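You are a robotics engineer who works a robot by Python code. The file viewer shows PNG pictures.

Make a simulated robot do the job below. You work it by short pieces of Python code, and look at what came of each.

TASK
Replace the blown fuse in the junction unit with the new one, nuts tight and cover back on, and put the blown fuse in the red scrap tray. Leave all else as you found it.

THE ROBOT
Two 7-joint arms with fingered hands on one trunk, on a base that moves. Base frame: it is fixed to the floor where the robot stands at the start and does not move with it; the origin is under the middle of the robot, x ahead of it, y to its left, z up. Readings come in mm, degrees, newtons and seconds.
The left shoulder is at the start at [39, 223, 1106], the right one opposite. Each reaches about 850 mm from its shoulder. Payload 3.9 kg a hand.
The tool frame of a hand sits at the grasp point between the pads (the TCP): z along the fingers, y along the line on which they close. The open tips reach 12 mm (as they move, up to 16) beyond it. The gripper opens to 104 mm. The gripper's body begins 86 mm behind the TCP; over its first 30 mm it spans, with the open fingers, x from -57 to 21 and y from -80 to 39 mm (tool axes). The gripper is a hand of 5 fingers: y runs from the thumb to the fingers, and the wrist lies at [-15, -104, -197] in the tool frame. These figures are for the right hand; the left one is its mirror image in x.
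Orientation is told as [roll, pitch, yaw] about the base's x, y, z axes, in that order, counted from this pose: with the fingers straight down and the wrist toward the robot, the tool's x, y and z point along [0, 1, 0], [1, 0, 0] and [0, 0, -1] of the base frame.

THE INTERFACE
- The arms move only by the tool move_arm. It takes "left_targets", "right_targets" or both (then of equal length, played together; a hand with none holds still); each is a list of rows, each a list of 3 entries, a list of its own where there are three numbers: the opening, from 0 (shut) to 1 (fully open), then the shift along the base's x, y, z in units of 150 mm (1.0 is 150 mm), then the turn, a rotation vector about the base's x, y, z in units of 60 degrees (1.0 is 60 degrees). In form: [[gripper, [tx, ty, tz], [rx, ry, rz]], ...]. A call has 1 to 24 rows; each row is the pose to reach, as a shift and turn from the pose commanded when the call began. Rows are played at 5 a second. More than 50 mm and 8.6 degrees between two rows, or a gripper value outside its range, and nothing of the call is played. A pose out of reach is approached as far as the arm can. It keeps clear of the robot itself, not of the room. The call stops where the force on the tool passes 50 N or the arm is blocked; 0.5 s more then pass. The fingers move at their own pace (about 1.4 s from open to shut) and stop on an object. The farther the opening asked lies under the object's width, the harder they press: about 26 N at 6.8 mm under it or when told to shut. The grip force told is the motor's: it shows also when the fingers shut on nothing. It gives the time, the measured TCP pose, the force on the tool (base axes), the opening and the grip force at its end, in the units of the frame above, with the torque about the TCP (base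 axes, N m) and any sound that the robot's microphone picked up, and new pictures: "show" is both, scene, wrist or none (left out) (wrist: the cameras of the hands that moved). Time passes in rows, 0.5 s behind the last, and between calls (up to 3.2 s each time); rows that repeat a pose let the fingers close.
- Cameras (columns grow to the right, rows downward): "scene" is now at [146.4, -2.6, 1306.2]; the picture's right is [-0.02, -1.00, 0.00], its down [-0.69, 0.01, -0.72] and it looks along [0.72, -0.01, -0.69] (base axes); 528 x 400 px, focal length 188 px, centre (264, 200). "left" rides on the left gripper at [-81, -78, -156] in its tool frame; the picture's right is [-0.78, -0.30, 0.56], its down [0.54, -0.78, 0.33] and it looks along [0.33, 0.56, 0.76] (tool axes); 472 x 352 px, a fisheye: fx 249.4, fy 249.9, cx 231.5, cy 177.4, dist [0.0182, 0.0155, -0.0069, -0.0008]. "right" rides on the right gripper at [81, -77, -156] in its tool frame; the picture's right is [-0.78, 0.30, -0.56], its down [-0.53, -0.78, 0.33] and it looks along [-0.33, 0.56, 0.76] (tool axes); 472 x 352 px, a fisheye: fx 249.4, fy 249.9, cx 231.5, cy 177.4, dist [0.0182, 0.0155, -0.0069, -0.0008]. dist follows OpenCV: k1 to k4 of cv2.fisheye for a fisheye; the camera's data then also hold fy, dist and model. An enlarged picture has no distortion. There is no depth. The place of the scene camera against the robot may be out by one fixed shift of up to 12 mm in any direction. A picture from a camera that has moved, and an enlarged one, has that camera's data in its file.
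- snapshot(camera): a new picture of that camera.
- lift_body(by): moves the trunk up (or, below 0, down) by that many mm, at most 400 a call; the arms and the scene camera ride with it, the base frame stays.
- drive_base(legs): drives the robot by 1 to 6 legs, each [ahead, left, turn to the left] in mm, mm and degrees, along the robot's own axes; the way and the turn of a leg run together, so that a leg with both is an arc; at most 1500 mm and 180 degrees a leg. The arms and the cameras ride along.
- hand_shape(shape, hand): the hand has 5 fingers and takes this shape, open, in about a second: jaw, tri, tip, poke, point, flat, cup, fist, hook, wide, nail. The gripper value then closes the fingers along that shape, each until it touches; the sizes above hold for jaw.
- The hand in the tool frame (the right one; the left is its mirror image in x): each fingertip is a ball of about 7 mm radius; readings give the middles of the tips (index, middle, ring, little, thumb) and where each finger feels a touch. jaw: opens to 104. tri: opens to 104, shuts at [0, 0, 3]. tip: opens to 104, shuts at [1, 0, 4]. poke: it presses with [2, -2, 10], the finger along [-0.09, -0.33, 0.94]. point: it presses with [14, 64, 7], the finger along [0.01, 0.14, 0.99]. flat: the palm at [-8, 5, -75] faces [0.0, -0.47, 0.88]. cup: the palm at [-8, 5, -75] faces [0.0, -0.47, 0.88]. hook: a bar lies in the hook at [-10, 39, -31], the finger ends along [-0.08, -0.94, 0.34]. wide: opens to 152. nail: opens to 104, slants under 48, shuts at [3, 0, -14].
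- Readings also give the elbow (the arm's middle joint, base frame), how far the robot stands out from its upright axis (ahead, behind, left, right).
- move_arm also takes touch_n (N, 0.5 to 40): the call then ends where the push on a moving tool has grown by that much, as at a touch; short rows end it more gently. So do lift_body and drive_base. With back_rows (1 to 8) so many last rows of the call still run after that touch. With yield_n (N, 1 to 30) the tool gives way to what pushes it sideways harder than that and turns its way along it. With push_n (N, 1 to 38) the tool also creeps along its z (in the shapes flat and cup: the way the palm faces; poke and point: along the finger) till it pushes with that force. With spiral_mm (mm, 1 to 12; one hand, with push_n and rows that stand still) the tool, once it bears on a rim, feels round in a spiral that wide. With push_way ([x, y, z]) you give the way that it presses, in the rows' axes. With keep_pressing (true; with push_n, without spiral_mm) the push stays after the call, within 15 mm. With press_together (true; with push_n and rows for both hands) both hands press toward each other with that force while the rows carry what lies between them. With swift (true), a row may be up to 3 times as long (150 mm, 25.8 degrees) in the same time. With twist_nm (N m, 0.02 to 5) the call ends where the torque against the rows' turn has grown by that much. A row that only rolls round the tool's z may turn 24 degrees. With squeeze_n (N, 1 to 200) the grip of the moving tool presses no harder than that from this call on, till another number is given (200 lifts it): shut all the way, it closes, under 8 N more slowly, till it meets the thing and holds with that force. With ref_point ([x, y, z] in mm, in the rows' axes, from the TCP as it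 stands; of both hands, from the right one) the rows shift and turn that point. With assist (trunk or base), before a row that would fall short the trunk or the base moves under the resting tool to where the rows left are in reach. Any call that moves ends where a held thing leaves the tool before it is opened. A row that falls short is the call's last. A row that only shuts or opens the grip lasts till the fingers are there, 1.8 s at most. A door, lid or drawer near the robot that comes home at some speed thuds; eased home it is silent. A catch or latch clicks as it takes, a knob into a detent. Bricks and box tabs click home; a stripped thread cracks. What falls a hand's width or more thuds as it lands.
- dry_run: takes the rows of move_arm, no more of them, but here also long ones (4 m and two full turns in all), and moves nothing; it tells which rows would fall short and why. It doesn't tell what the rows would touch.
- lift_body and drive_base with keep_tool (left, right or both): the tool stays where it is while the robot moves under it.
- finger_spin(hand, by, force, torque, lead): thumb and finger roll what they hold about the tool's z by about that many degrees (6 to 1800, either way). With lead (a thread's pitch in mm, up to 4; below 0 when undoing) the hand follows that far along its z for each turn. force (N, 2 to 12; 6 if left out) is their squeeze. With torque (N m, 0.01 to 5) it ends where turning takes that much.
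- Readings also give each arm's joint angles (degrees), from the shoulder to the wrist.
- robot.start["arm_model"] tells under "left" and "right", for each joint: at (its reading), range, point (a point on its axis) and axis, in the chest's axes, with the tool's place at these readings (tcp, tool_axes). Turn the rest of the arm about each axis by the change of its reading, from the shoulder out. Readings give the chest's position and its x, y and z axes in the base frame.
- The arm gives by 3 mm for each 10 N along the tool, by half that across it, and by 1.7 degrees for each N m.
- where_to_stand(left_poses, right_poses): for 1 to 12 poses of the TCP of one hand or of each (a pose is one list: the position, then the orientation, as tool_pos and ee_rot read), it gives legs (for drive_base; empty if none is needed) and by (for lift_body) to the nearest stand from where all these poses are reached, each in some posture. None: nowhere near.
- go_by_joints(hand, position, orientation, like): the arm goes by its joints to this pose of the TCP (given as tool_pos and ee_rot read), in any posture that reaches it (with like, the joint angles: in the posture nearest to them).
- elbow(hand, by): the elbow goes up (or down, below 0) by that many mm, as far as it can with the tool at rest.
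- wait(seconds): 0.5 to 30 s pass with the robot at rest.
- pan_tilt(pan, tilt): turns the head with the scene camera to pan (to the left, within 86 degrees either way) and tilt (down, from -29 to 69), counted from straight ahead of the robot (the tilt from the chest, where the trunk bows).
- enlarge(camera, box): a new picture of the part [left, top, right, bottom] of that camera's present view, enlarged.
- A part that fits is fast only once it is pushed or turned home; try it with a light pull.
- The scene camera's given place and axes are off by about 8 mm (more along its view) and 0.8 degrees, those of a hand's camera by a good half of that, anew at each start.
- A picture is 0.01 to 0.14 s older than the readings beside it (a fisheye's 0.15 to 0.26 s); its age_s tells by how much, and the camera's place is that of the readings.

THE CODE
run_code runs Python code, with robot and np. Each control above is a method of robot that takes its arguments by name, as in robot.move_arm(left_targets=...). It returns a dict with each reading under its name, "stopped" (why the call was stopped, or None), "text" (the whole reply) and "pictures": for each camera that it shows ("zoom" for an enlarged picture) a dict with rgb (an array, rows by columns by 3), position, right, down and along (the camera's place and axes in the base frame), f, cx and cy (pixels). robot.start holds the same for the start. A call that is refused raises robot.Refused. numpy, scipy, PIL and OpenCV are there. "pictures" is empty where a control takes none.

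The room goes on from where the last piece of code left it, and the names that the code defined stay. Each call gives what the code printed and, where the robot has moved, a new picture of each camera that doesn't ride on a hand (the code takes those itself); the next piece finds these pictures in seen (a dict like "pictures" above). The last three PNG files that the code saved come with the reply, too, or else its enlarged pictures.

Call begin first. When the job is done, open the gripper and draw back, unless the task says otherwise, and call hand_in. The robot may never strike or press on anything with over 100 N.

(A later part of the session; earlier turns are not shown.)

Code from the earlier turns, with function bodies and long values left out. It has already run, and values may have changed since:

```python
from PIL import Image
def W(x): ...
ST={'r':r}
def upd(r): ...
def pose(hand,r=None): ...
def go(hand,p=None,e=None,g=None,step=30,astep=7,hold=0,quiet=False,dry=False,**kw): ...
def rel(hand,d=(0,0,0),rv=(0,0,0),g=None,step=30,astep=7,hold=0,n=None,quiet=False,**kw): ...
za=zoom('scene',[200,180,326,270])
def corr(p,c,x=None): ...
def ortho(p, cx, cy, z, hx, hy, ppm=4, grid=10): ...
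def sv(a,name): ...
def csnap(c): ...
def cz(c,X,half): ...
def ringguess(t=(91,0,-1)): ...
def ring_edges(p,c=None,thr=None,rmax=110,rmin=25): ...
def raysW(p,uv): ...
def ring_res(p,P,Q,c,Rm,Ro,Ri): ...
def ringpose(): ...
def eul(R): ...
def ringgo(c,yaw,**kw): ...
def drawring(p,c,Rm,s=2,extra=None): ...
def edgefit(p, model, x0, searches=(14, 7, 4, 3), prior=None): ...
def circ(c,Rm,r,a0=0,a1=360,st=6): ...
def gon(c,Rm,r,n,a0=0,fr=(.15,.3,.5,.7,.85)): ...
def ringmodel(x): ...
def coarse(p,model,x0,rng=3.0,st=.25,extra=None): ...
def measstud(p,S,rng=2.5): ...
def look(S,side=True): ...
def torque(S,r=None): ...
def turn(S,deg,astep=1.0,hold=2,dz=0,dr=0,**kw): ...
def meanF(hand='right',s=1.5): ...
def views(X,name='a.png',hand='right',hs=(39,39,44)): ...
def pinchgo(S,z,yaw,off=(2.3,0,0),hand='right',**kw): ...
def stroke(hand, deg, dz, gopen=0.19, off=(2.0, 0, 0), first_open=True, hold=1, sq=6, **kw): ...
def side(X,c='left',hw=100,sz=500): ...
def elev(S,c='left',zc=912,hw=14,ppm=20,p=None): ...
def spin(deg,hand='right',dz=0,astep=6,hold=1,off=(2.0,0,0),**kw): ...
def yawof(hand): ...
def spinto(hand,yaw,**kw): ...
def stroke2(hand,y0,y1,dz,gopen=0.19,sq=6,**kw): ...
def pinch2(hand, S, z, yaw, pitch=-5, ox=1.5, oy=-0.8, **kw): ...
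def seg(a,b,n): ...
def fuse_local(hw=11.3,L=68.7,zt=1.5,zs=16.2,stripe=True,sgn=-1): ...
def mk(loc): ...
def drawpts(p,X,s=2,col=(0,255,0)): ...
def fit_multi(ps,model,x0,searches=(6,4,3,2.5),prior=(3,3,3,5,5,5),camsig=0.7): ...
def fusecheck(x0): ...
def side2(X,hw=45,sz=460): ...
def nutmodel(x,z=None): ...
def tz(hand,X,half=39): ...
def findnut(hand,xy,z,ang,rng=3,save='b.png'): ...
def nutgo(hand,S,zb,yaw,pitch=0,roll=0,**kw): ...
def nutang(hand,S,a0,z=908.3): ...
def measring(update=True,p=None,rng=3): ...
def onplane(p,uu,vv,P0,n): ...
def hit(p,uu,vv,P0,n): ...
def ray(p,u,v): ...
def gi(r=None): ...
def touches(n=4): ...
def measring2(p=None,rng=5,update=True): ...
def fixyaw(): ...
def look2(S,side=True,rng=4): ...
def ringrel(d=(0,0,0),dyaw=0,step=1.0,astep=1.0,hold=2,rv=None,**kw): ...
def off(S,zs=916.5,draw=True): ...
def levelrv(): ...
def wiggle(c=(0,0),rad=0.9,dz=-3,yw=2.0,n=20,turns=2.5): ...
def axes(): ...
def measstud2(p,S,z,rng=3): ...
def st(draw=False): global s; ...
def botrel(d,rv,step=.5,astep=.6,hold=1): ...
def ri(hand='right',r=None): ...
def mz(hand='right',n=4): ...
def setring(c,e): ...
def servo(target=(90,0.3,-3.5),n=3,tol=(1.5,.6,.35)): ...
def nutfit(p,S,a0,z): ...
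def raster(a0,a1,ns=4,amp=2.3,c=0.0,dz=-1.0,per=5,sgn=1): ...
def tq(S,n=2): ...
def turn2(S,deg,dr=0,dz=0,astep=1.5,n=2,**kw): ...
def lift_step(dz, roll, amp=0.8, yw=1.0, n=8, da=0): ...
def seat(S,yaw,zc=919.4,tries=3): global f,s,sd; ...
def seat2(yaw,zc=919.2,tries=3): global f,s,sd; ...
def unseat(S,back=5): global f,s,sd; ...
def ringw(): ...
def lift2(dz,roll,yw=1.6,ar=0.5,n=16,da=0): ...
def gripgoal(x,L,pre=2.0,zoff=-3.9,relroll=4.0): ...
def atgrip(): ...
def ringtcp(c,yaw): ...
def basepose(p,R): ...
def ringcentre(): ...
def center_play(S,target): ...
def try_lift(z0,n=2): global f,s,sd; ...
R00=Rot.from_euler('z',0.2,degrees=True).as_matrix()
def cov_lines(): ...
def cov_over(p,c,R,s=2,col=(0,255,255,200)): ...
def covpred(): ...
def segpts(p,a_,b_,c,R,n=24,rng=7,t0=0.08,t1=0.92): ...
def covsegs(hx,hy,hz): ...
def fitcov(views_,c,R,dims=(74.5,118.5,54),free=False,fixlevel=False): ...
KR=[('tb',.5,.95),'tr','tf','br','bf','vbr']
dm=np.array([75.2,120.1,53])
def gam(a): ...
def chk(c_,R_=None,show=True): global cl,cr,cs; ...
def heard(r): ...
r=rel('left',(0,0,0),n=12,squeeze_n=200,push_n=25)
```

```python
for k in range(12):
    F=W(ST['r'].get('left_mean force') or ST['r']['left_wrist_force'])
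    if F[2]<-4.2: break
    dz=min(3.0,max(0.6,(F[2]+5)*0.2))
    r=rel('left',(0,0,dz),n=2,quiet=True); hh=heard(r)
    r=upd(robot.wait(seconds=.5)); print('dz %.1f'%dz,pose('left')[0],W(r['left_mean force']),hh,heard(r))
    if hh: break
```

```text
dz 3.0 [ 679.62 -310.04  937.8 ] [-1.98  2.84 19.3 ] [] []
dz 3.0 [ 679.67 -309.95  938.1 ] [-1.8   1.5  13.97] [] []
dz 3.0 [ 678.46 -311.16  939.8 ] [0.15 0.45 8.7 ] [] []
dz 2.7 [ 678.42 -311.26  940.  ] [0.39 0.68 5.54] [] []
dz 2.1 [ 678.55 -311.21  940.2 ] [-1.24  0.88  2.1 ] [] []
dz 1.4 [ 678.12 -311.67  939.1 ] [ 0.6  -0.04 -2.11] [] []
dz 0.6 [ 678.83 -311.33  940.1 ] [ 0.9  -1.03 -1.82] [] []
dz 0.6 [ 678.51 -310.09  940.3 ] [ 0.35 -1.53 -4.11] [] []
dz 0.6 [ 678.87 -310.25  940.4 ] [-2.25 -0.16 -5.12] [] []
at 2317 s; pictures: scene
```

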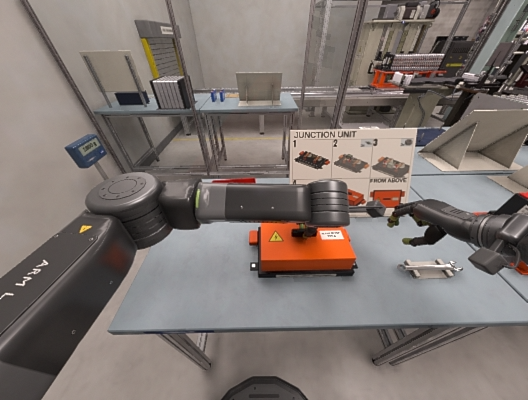

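```python
r=rel('left',(0,0,-2.5),n=3); print(heard(r))
r=rel('left',g=0.45,n=3,hold=2); print(heard(r))
upd(robot.wait(seconds=.5)); ri('left')
r=rel('left',(0,0,70),step=10,touch_n=5); print(heard(r))
ri('left')
```

```text
left t 2318.0 p [ 678.78 -310.21  940.1 ] rpy [ 1.1 -0.8 -0.2] F [-0.72  0.11  0.1 ] M [-0.03 -0.02  0.05] w 10.9 gf 25.5 stop None
    left_touch: [[-7.9, 7.8, 3.1], [8.2, 7.7, 3.8], -, -, [0.9, -8.4, 3.4]]
    left joints allow a turn about the tool's z of: [150.0, -60.0]
[]
left t 2320.4 p [ 678.34 -310.45  939.5 ] rpy [ 1.1 -0.8 -0.5] F [ 0.07 -0.58  0.2 ] M [-0.03  0.    0.02] w 46.3 gf 0.1 stop None
    left joints allow a turn about the tool's z of: [150.0, -60.0]
[]
p [ 678.3  -310.54  939.5 ] yaw -0.5 F [-0.09  0.39  0.08] M [-0.01, -0.02, 0.01] w 46.3 gf 0.1 [-9.5, 30.4, 4.1] [-0.1, -32.4, 2.8] [] [] None
left t 2324.2 p [ 679.06 -311.54 1009.  ] rpy [ 1.  -0.7 -0.4] F [0.34 0.51 0.3 ] M [-0.    0.01 -0.02] w 46.3 gf 0.1 stop None
    left joints allow a turn about the tool's z of: [150.0, -60.0]
[]
p [ 679.06 -311.54 1009.  ] yaw -0.4 F [0.34 0.51 0.3 ] M [-0.01, 0.01, -0.02] w 46.3 gf 0.1 [-9.5, 30.4, 4.1] [-0.1, -32.4, 2.8] [] [] None
at 2324 s; pictures: scene
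```

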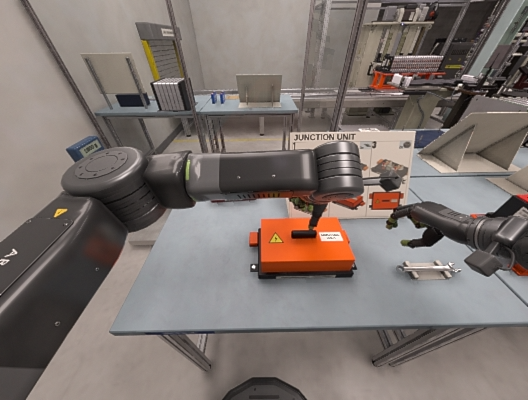

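```python
go('left',(620,20,1060),[0,0,0],g=1.0,dry=True)
go('right',(600,-620,1060),[0,-20,20],g=1.0,dry=True)
r=go('left',(620,20,1060),[0,0,0],g=1.0,step=25)
upd(robot.wait(seconds=.5))
cr=cz('right',(640,-390,890),100); sv(cr['rgb'],'c.png')
r=go('right',(600,-620,1060),[0,-20,20],g=1.0,step=25)
upd(robot.wait(seconds=1))
cs=cz('scene',(680,-307,900),70)
fitcov([(cs,['tb','tr','tf','tl','bf','vfr','vfl'])],[679,-308,924],R00,dm)
fitcov([(cr,KR)],[681,-308,924],R00,dm)
sv(np.hstack([cs['rgb'],za['rgb']]),'a.png')
z=robot.enlarge(camera='scene',box=[130,110,500,340])['pictures']['zoom']
sv(np.array(Image.fromarray(z['rgb']).resize((1056,int(1056*z['rgb'].shape[0]/z['rgb'].shape[1])),Image.LANCZOS)),'b.png')
```

```text
every row is in reach
left fingertips at the last pose, as now bent (base frame): [[587.0, 278.0, 1056.0], [581.0, 294.0, 1056.0], [539.0, 294.0, 1115.0], [534.0, 304.0, 1122.0], [527.0, 261.0, 1057.0]]
every row is in reach
right fingertips at the last pose, as now bent (base frame): [[811.0, -294.0, 1066.0], [823.0, -308.0, 1065.0], [800.0, -353.0, 1112.0], [805.0, -363.0, 1117.0], [785.0, -332.0, 1051.0]]
left t 2327.5 p [ 619.74   21.47 1060.3 ] rpy [ 0.2 -0.2 -0.5] F [ 0.07  0.41 -0.3 ] M [ 0.02 -0.01  0.02] w 96.7 gf 0.0 stop None
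    left joints allow a turn about the tool's z of: [220.0, -130.0]
right t 2334.0 p [ 612.57 -590.5  1034.5 ] rpy [ -1.  -20.   17.2] F [ 0.26 -0.88  0.8 ] M [-0.01  0.   -0.02] w 98.3 gf 0.2 stop stopped in row 5 (right hand): the arm was blocked; the commanded pose is now the measured one
    right joints allow a turn about the tool's z of: [0.0, 0.0]
    stops so far: 1
    stopped in row 5 (right hand): the arm was blocked; the commanded pose is now the measured one
c [ 679.53 -307.95  924.89] rpy [-0.53  0.39 -0.14] dims [ 75.2 120.1  53. ] rms 0.35 167
c [ 680.72 -307.56  923.35] rpy [-0.48  0.67  0.04] dims [ 75.2 120.1  53. ] rms 0.35 130
at 2338 s; pictures: scene, c.png, a.png, b.png
```

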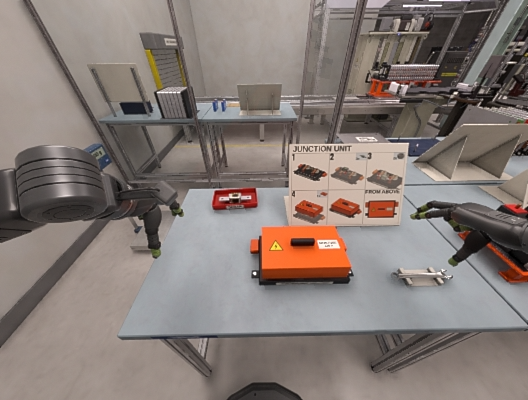

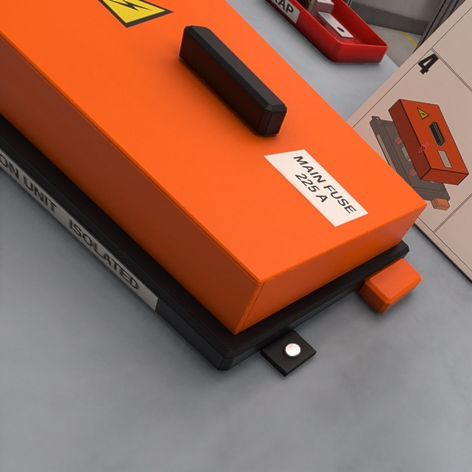

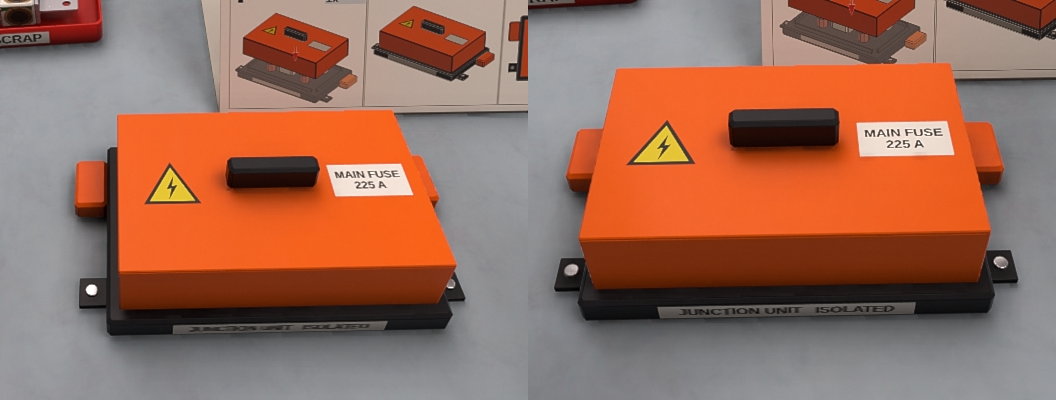

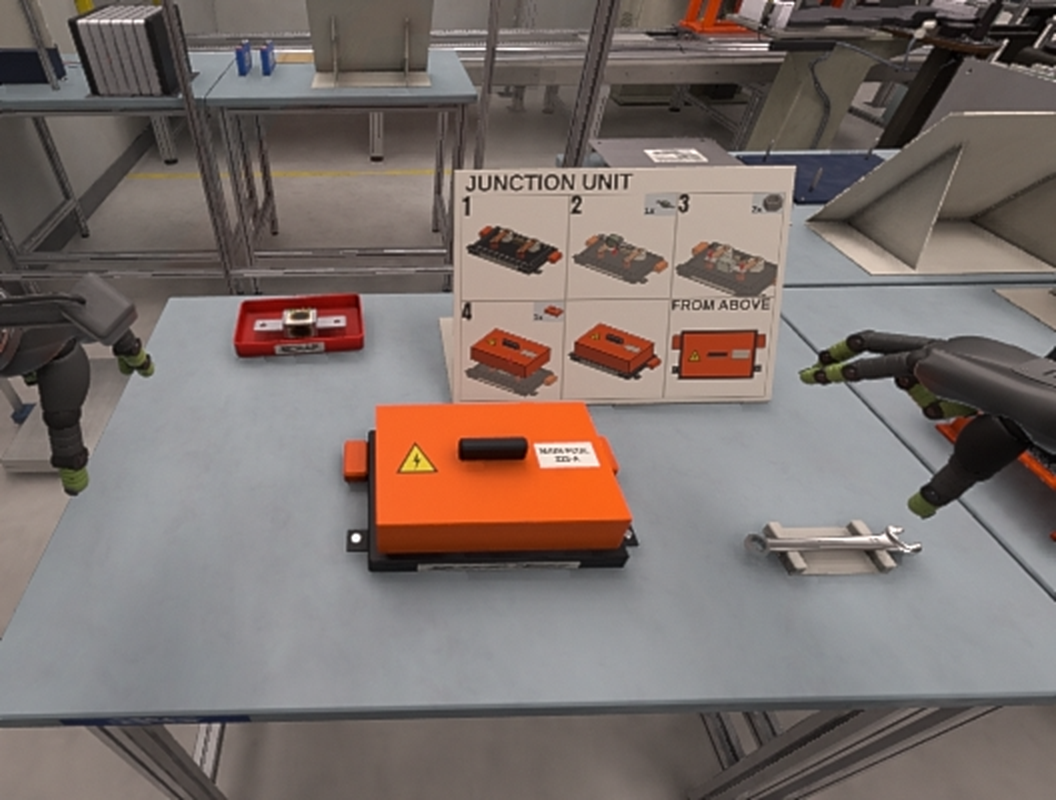

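```python
r=upd(robot.wait(seconds=.5)); print(r['text'])
print([j['range'] for j in robot.start['arm_model']['right']['joints']] if 'joints' in robot.start['arm_model']['right'] else robot.start['arm_model']['right'])
r=upd(robot.pan_tilt(pan=-65,tilt=35)); sv(np.array(Image.fromarray(r['pictures']['scene']['rgb']).resize((1056,800),Image.LANCZOS)),'a.png')
sv(np.array(Image.fromarray(robot.start['pictures']['scene']['rgb']).resize((1056,800),Image.LANCZOS)),'b.png')
```

```text
t: 2340.5
left_tool_pos: [554.4, 274.9, 1060.7]
left_ee_rot: [0.3, -0.2, 23.8]
left_wrist_force: [-0.4, -0.4, 0.8]
left_mean force: [0.34, 0.02, 0.15]
left_moment: [-0.03, 0.0, -0.01]
left_grip_width: 96.7
left_grasp_force: 0.0
left_shape: tri
left_fingertips: [[-8.9, 57.4, 4.2], [8.9, 59.8, 3.9], [25.1, -6.4, -55.2], [36.3, -7.7, -61.4], [0.9, -60.6, 1.3]]
left_joint angles: [91.0, 60.5, -72.4, 131.3, 65.9, -89.6, 67.5]
left_elbow: [239.9, 451.0, 1185.6]
right_tool_pos: [801.2, -286.1, 1034.5]
right_ee_rot: [-1.0, -20.0, 41.5]
right_wrist_force: [-0.2, -0.2, 0.3]
right_mean force: [0.0, 0.21, -0.17]
right_moment: [0.01, 0.0, -0.02]
right_grip_width: 98.3
right_grasp_force: 0.0
right_shape: tri
right_fingertips: [[8.9, 57.3, 2.8], [-8.6, 58.7, 4.8], [-24.8, -6.9, -56.3], [-36.5, -8.0, -62.5], [0.5, -59.4, 2.0]]
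right_joint angles: [73.3, 104.5, -74.4, 123.8, -94.0, 28.5, -173.6]
right_elbow: [455.5, -597.0, 1209.2]
trunk travel left (down, up): [-299.0, 93.0]
robot x, y, heading: [268.4, -89.5, 24.4]
stands out: [488.0, 369.0, 566.0, 610.0]
chest position: [247.5, -95.6, 1183.5]
chest axes: [[0.9108, 0.4115, -0.0323], [-0.4117, 0.9113, 0.0007], [0.0297, 0.0126, 0.9995]]
head pan, tilt: [-1.1, 37.8]
stops so far: 1
{'at': [87.69, 50.39, -42.81, 101.48, -115.13, 103.54, -143.54], 'range': [[-66.0, 170.0], [-23.0, 147.0], [-147.0, 147.0], [2.0, 144.0], [-164.0, 164.0], [-115.0, 115.0], [-172.0, 172.0]], 'point': [[37.7, -152.9, 0.5], [37.7, -222.4, 0.6], [100.3, -298.2, -1.8], [257.4, -466.2, 7.0], [312.1, -423.6, 77.4], [397.2, -304.7, 222.0], [434.6, -304.7, 181.7]], 'axis': [[-0.0001, -1.0, 0.0005], [-0.0383, -0.0005, -0.9993], [0.637, -0.7705, -0.024], [-0.5387, -0.4672, 0.701], [0.4136, 0.5782, 0.7033], [-0.4357, 0.8039, -0.4048], [0.6804, -0.0003, -0.7329]], 'slides': [False, False, False, False, False, False, False], 'tcp': [521.2, -289.8, 36.5], 'tool_axes': [[-0.0002, 1.0, -0.0006], [0.9948, 0.0003, 0.1023], [0.1023, -0.0006, -0.9948]]}
at 2343 s; pictures: scene, a.png, b.png
```

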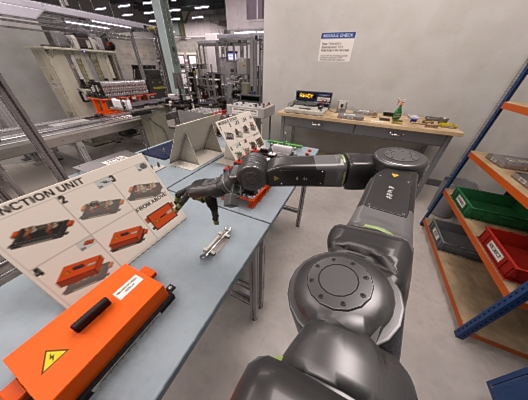

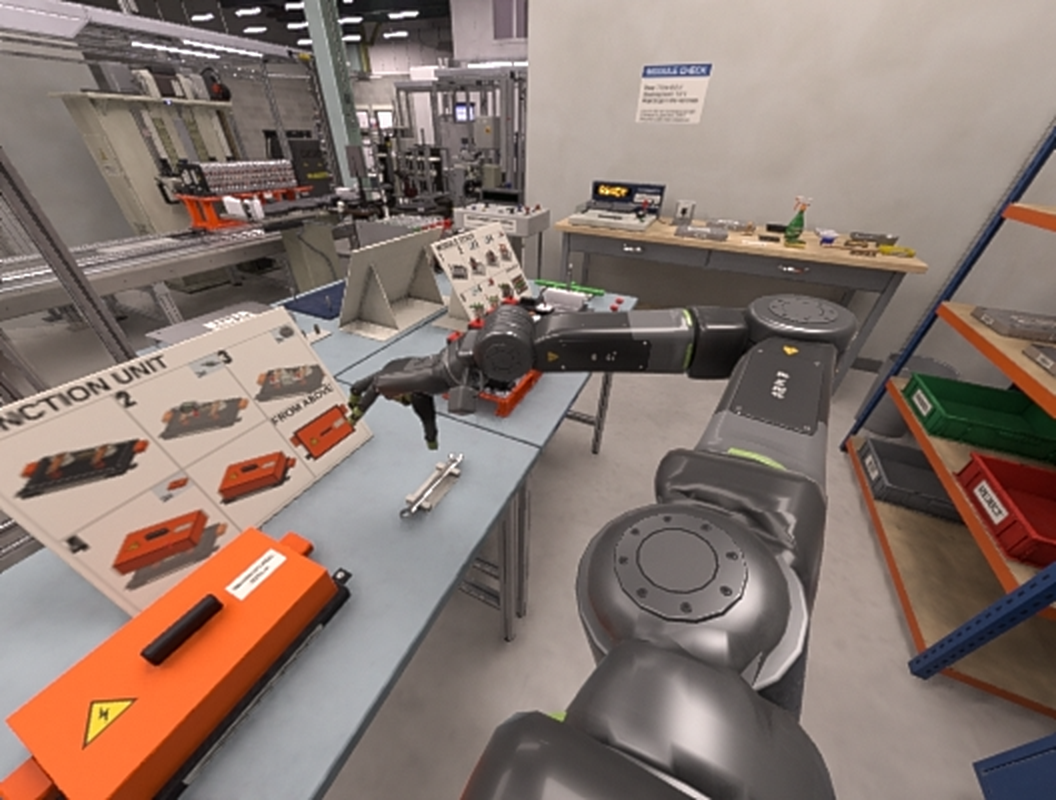

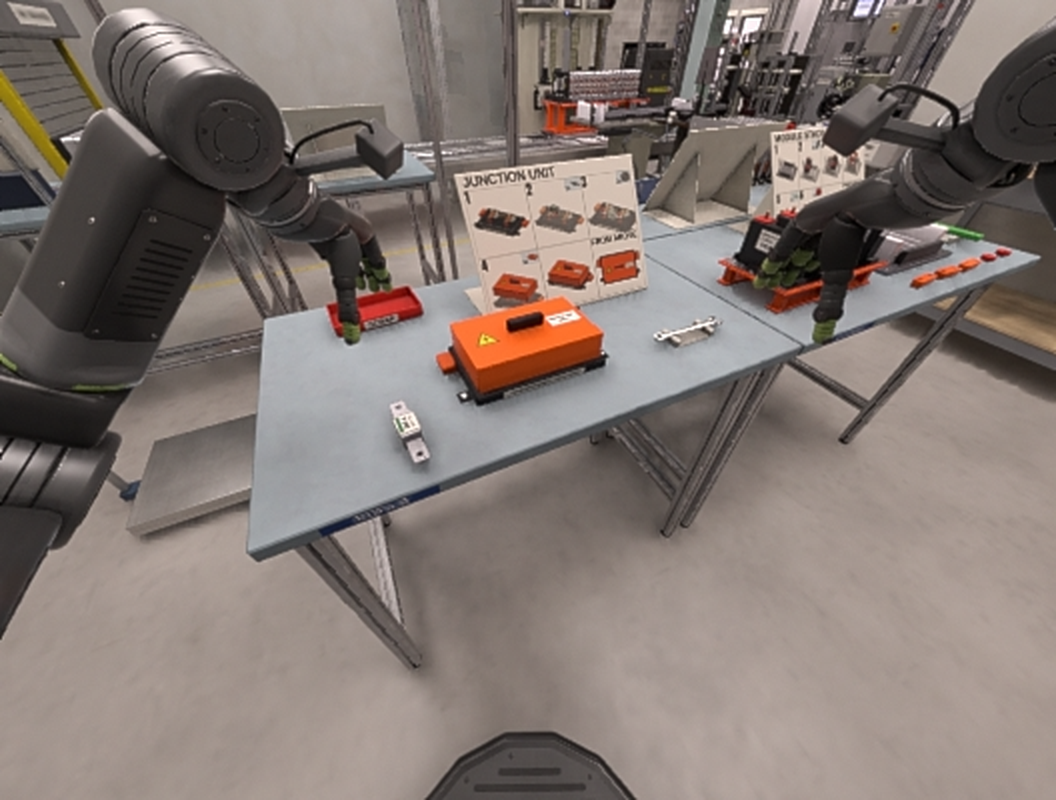

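```python
r=upd(robot.pan_tilt(pan=-5,tilt=40)); upd(robot.wait(seconds=.5))
p0_=corr(robot.start['pictures']['scene'],'scene'); p1_=csnap('scene')
sv(np.vstack([ortho(p0_,760,-330,860,300,470,1.2,100),ortho(p1_,760,-330,860,300,470,1.2,100)]),'a.png')
t_=cz('scene',(978,-69,865),35); s_=cz('scene',(640,-640,865),45)
sv(np.hstack([t_['rgb'],s_['rgb']]),'b.png')
```

```text
at 2351 s; pictures: scene, a.png, b.png
```

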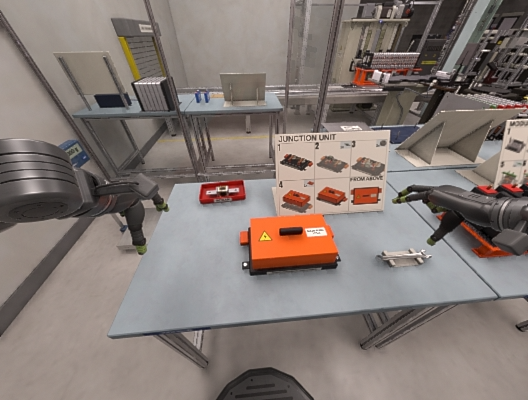

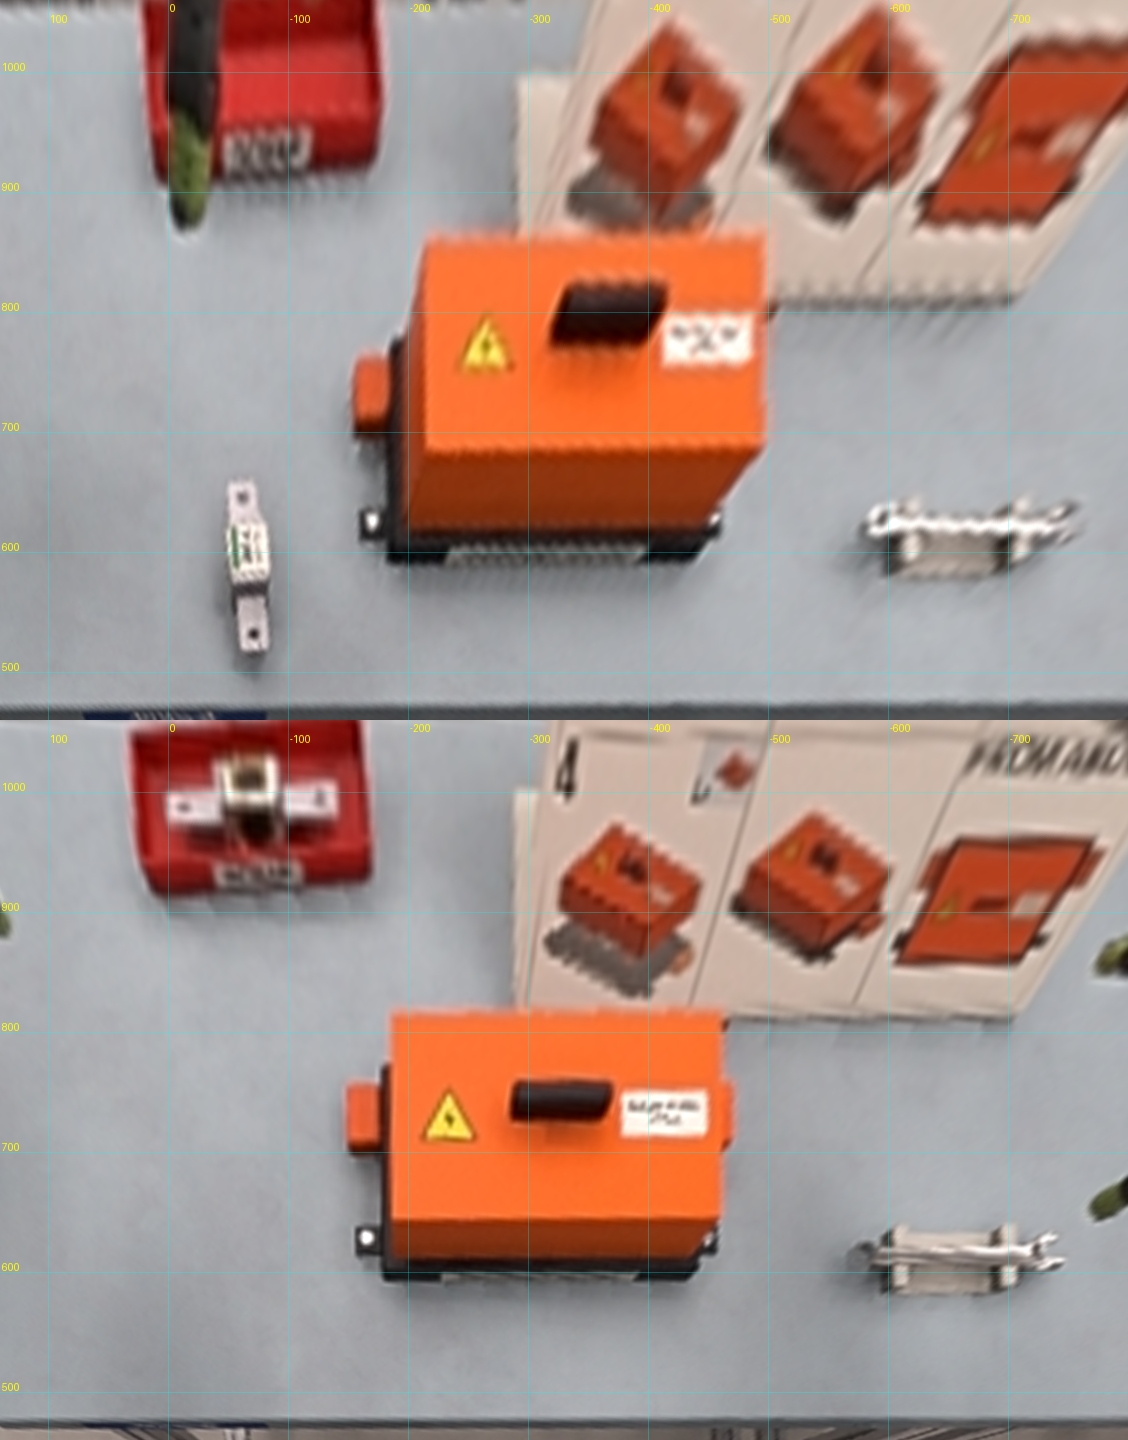

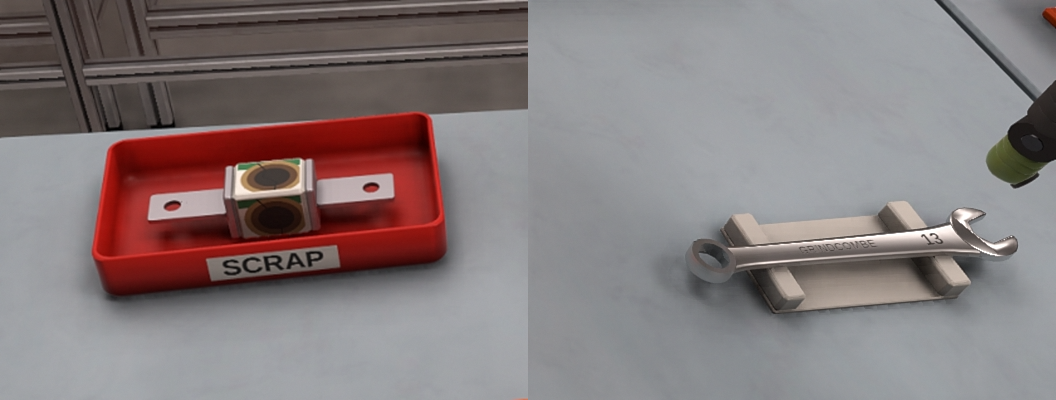

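Request:
hand_in()

```text
Handed in.
```

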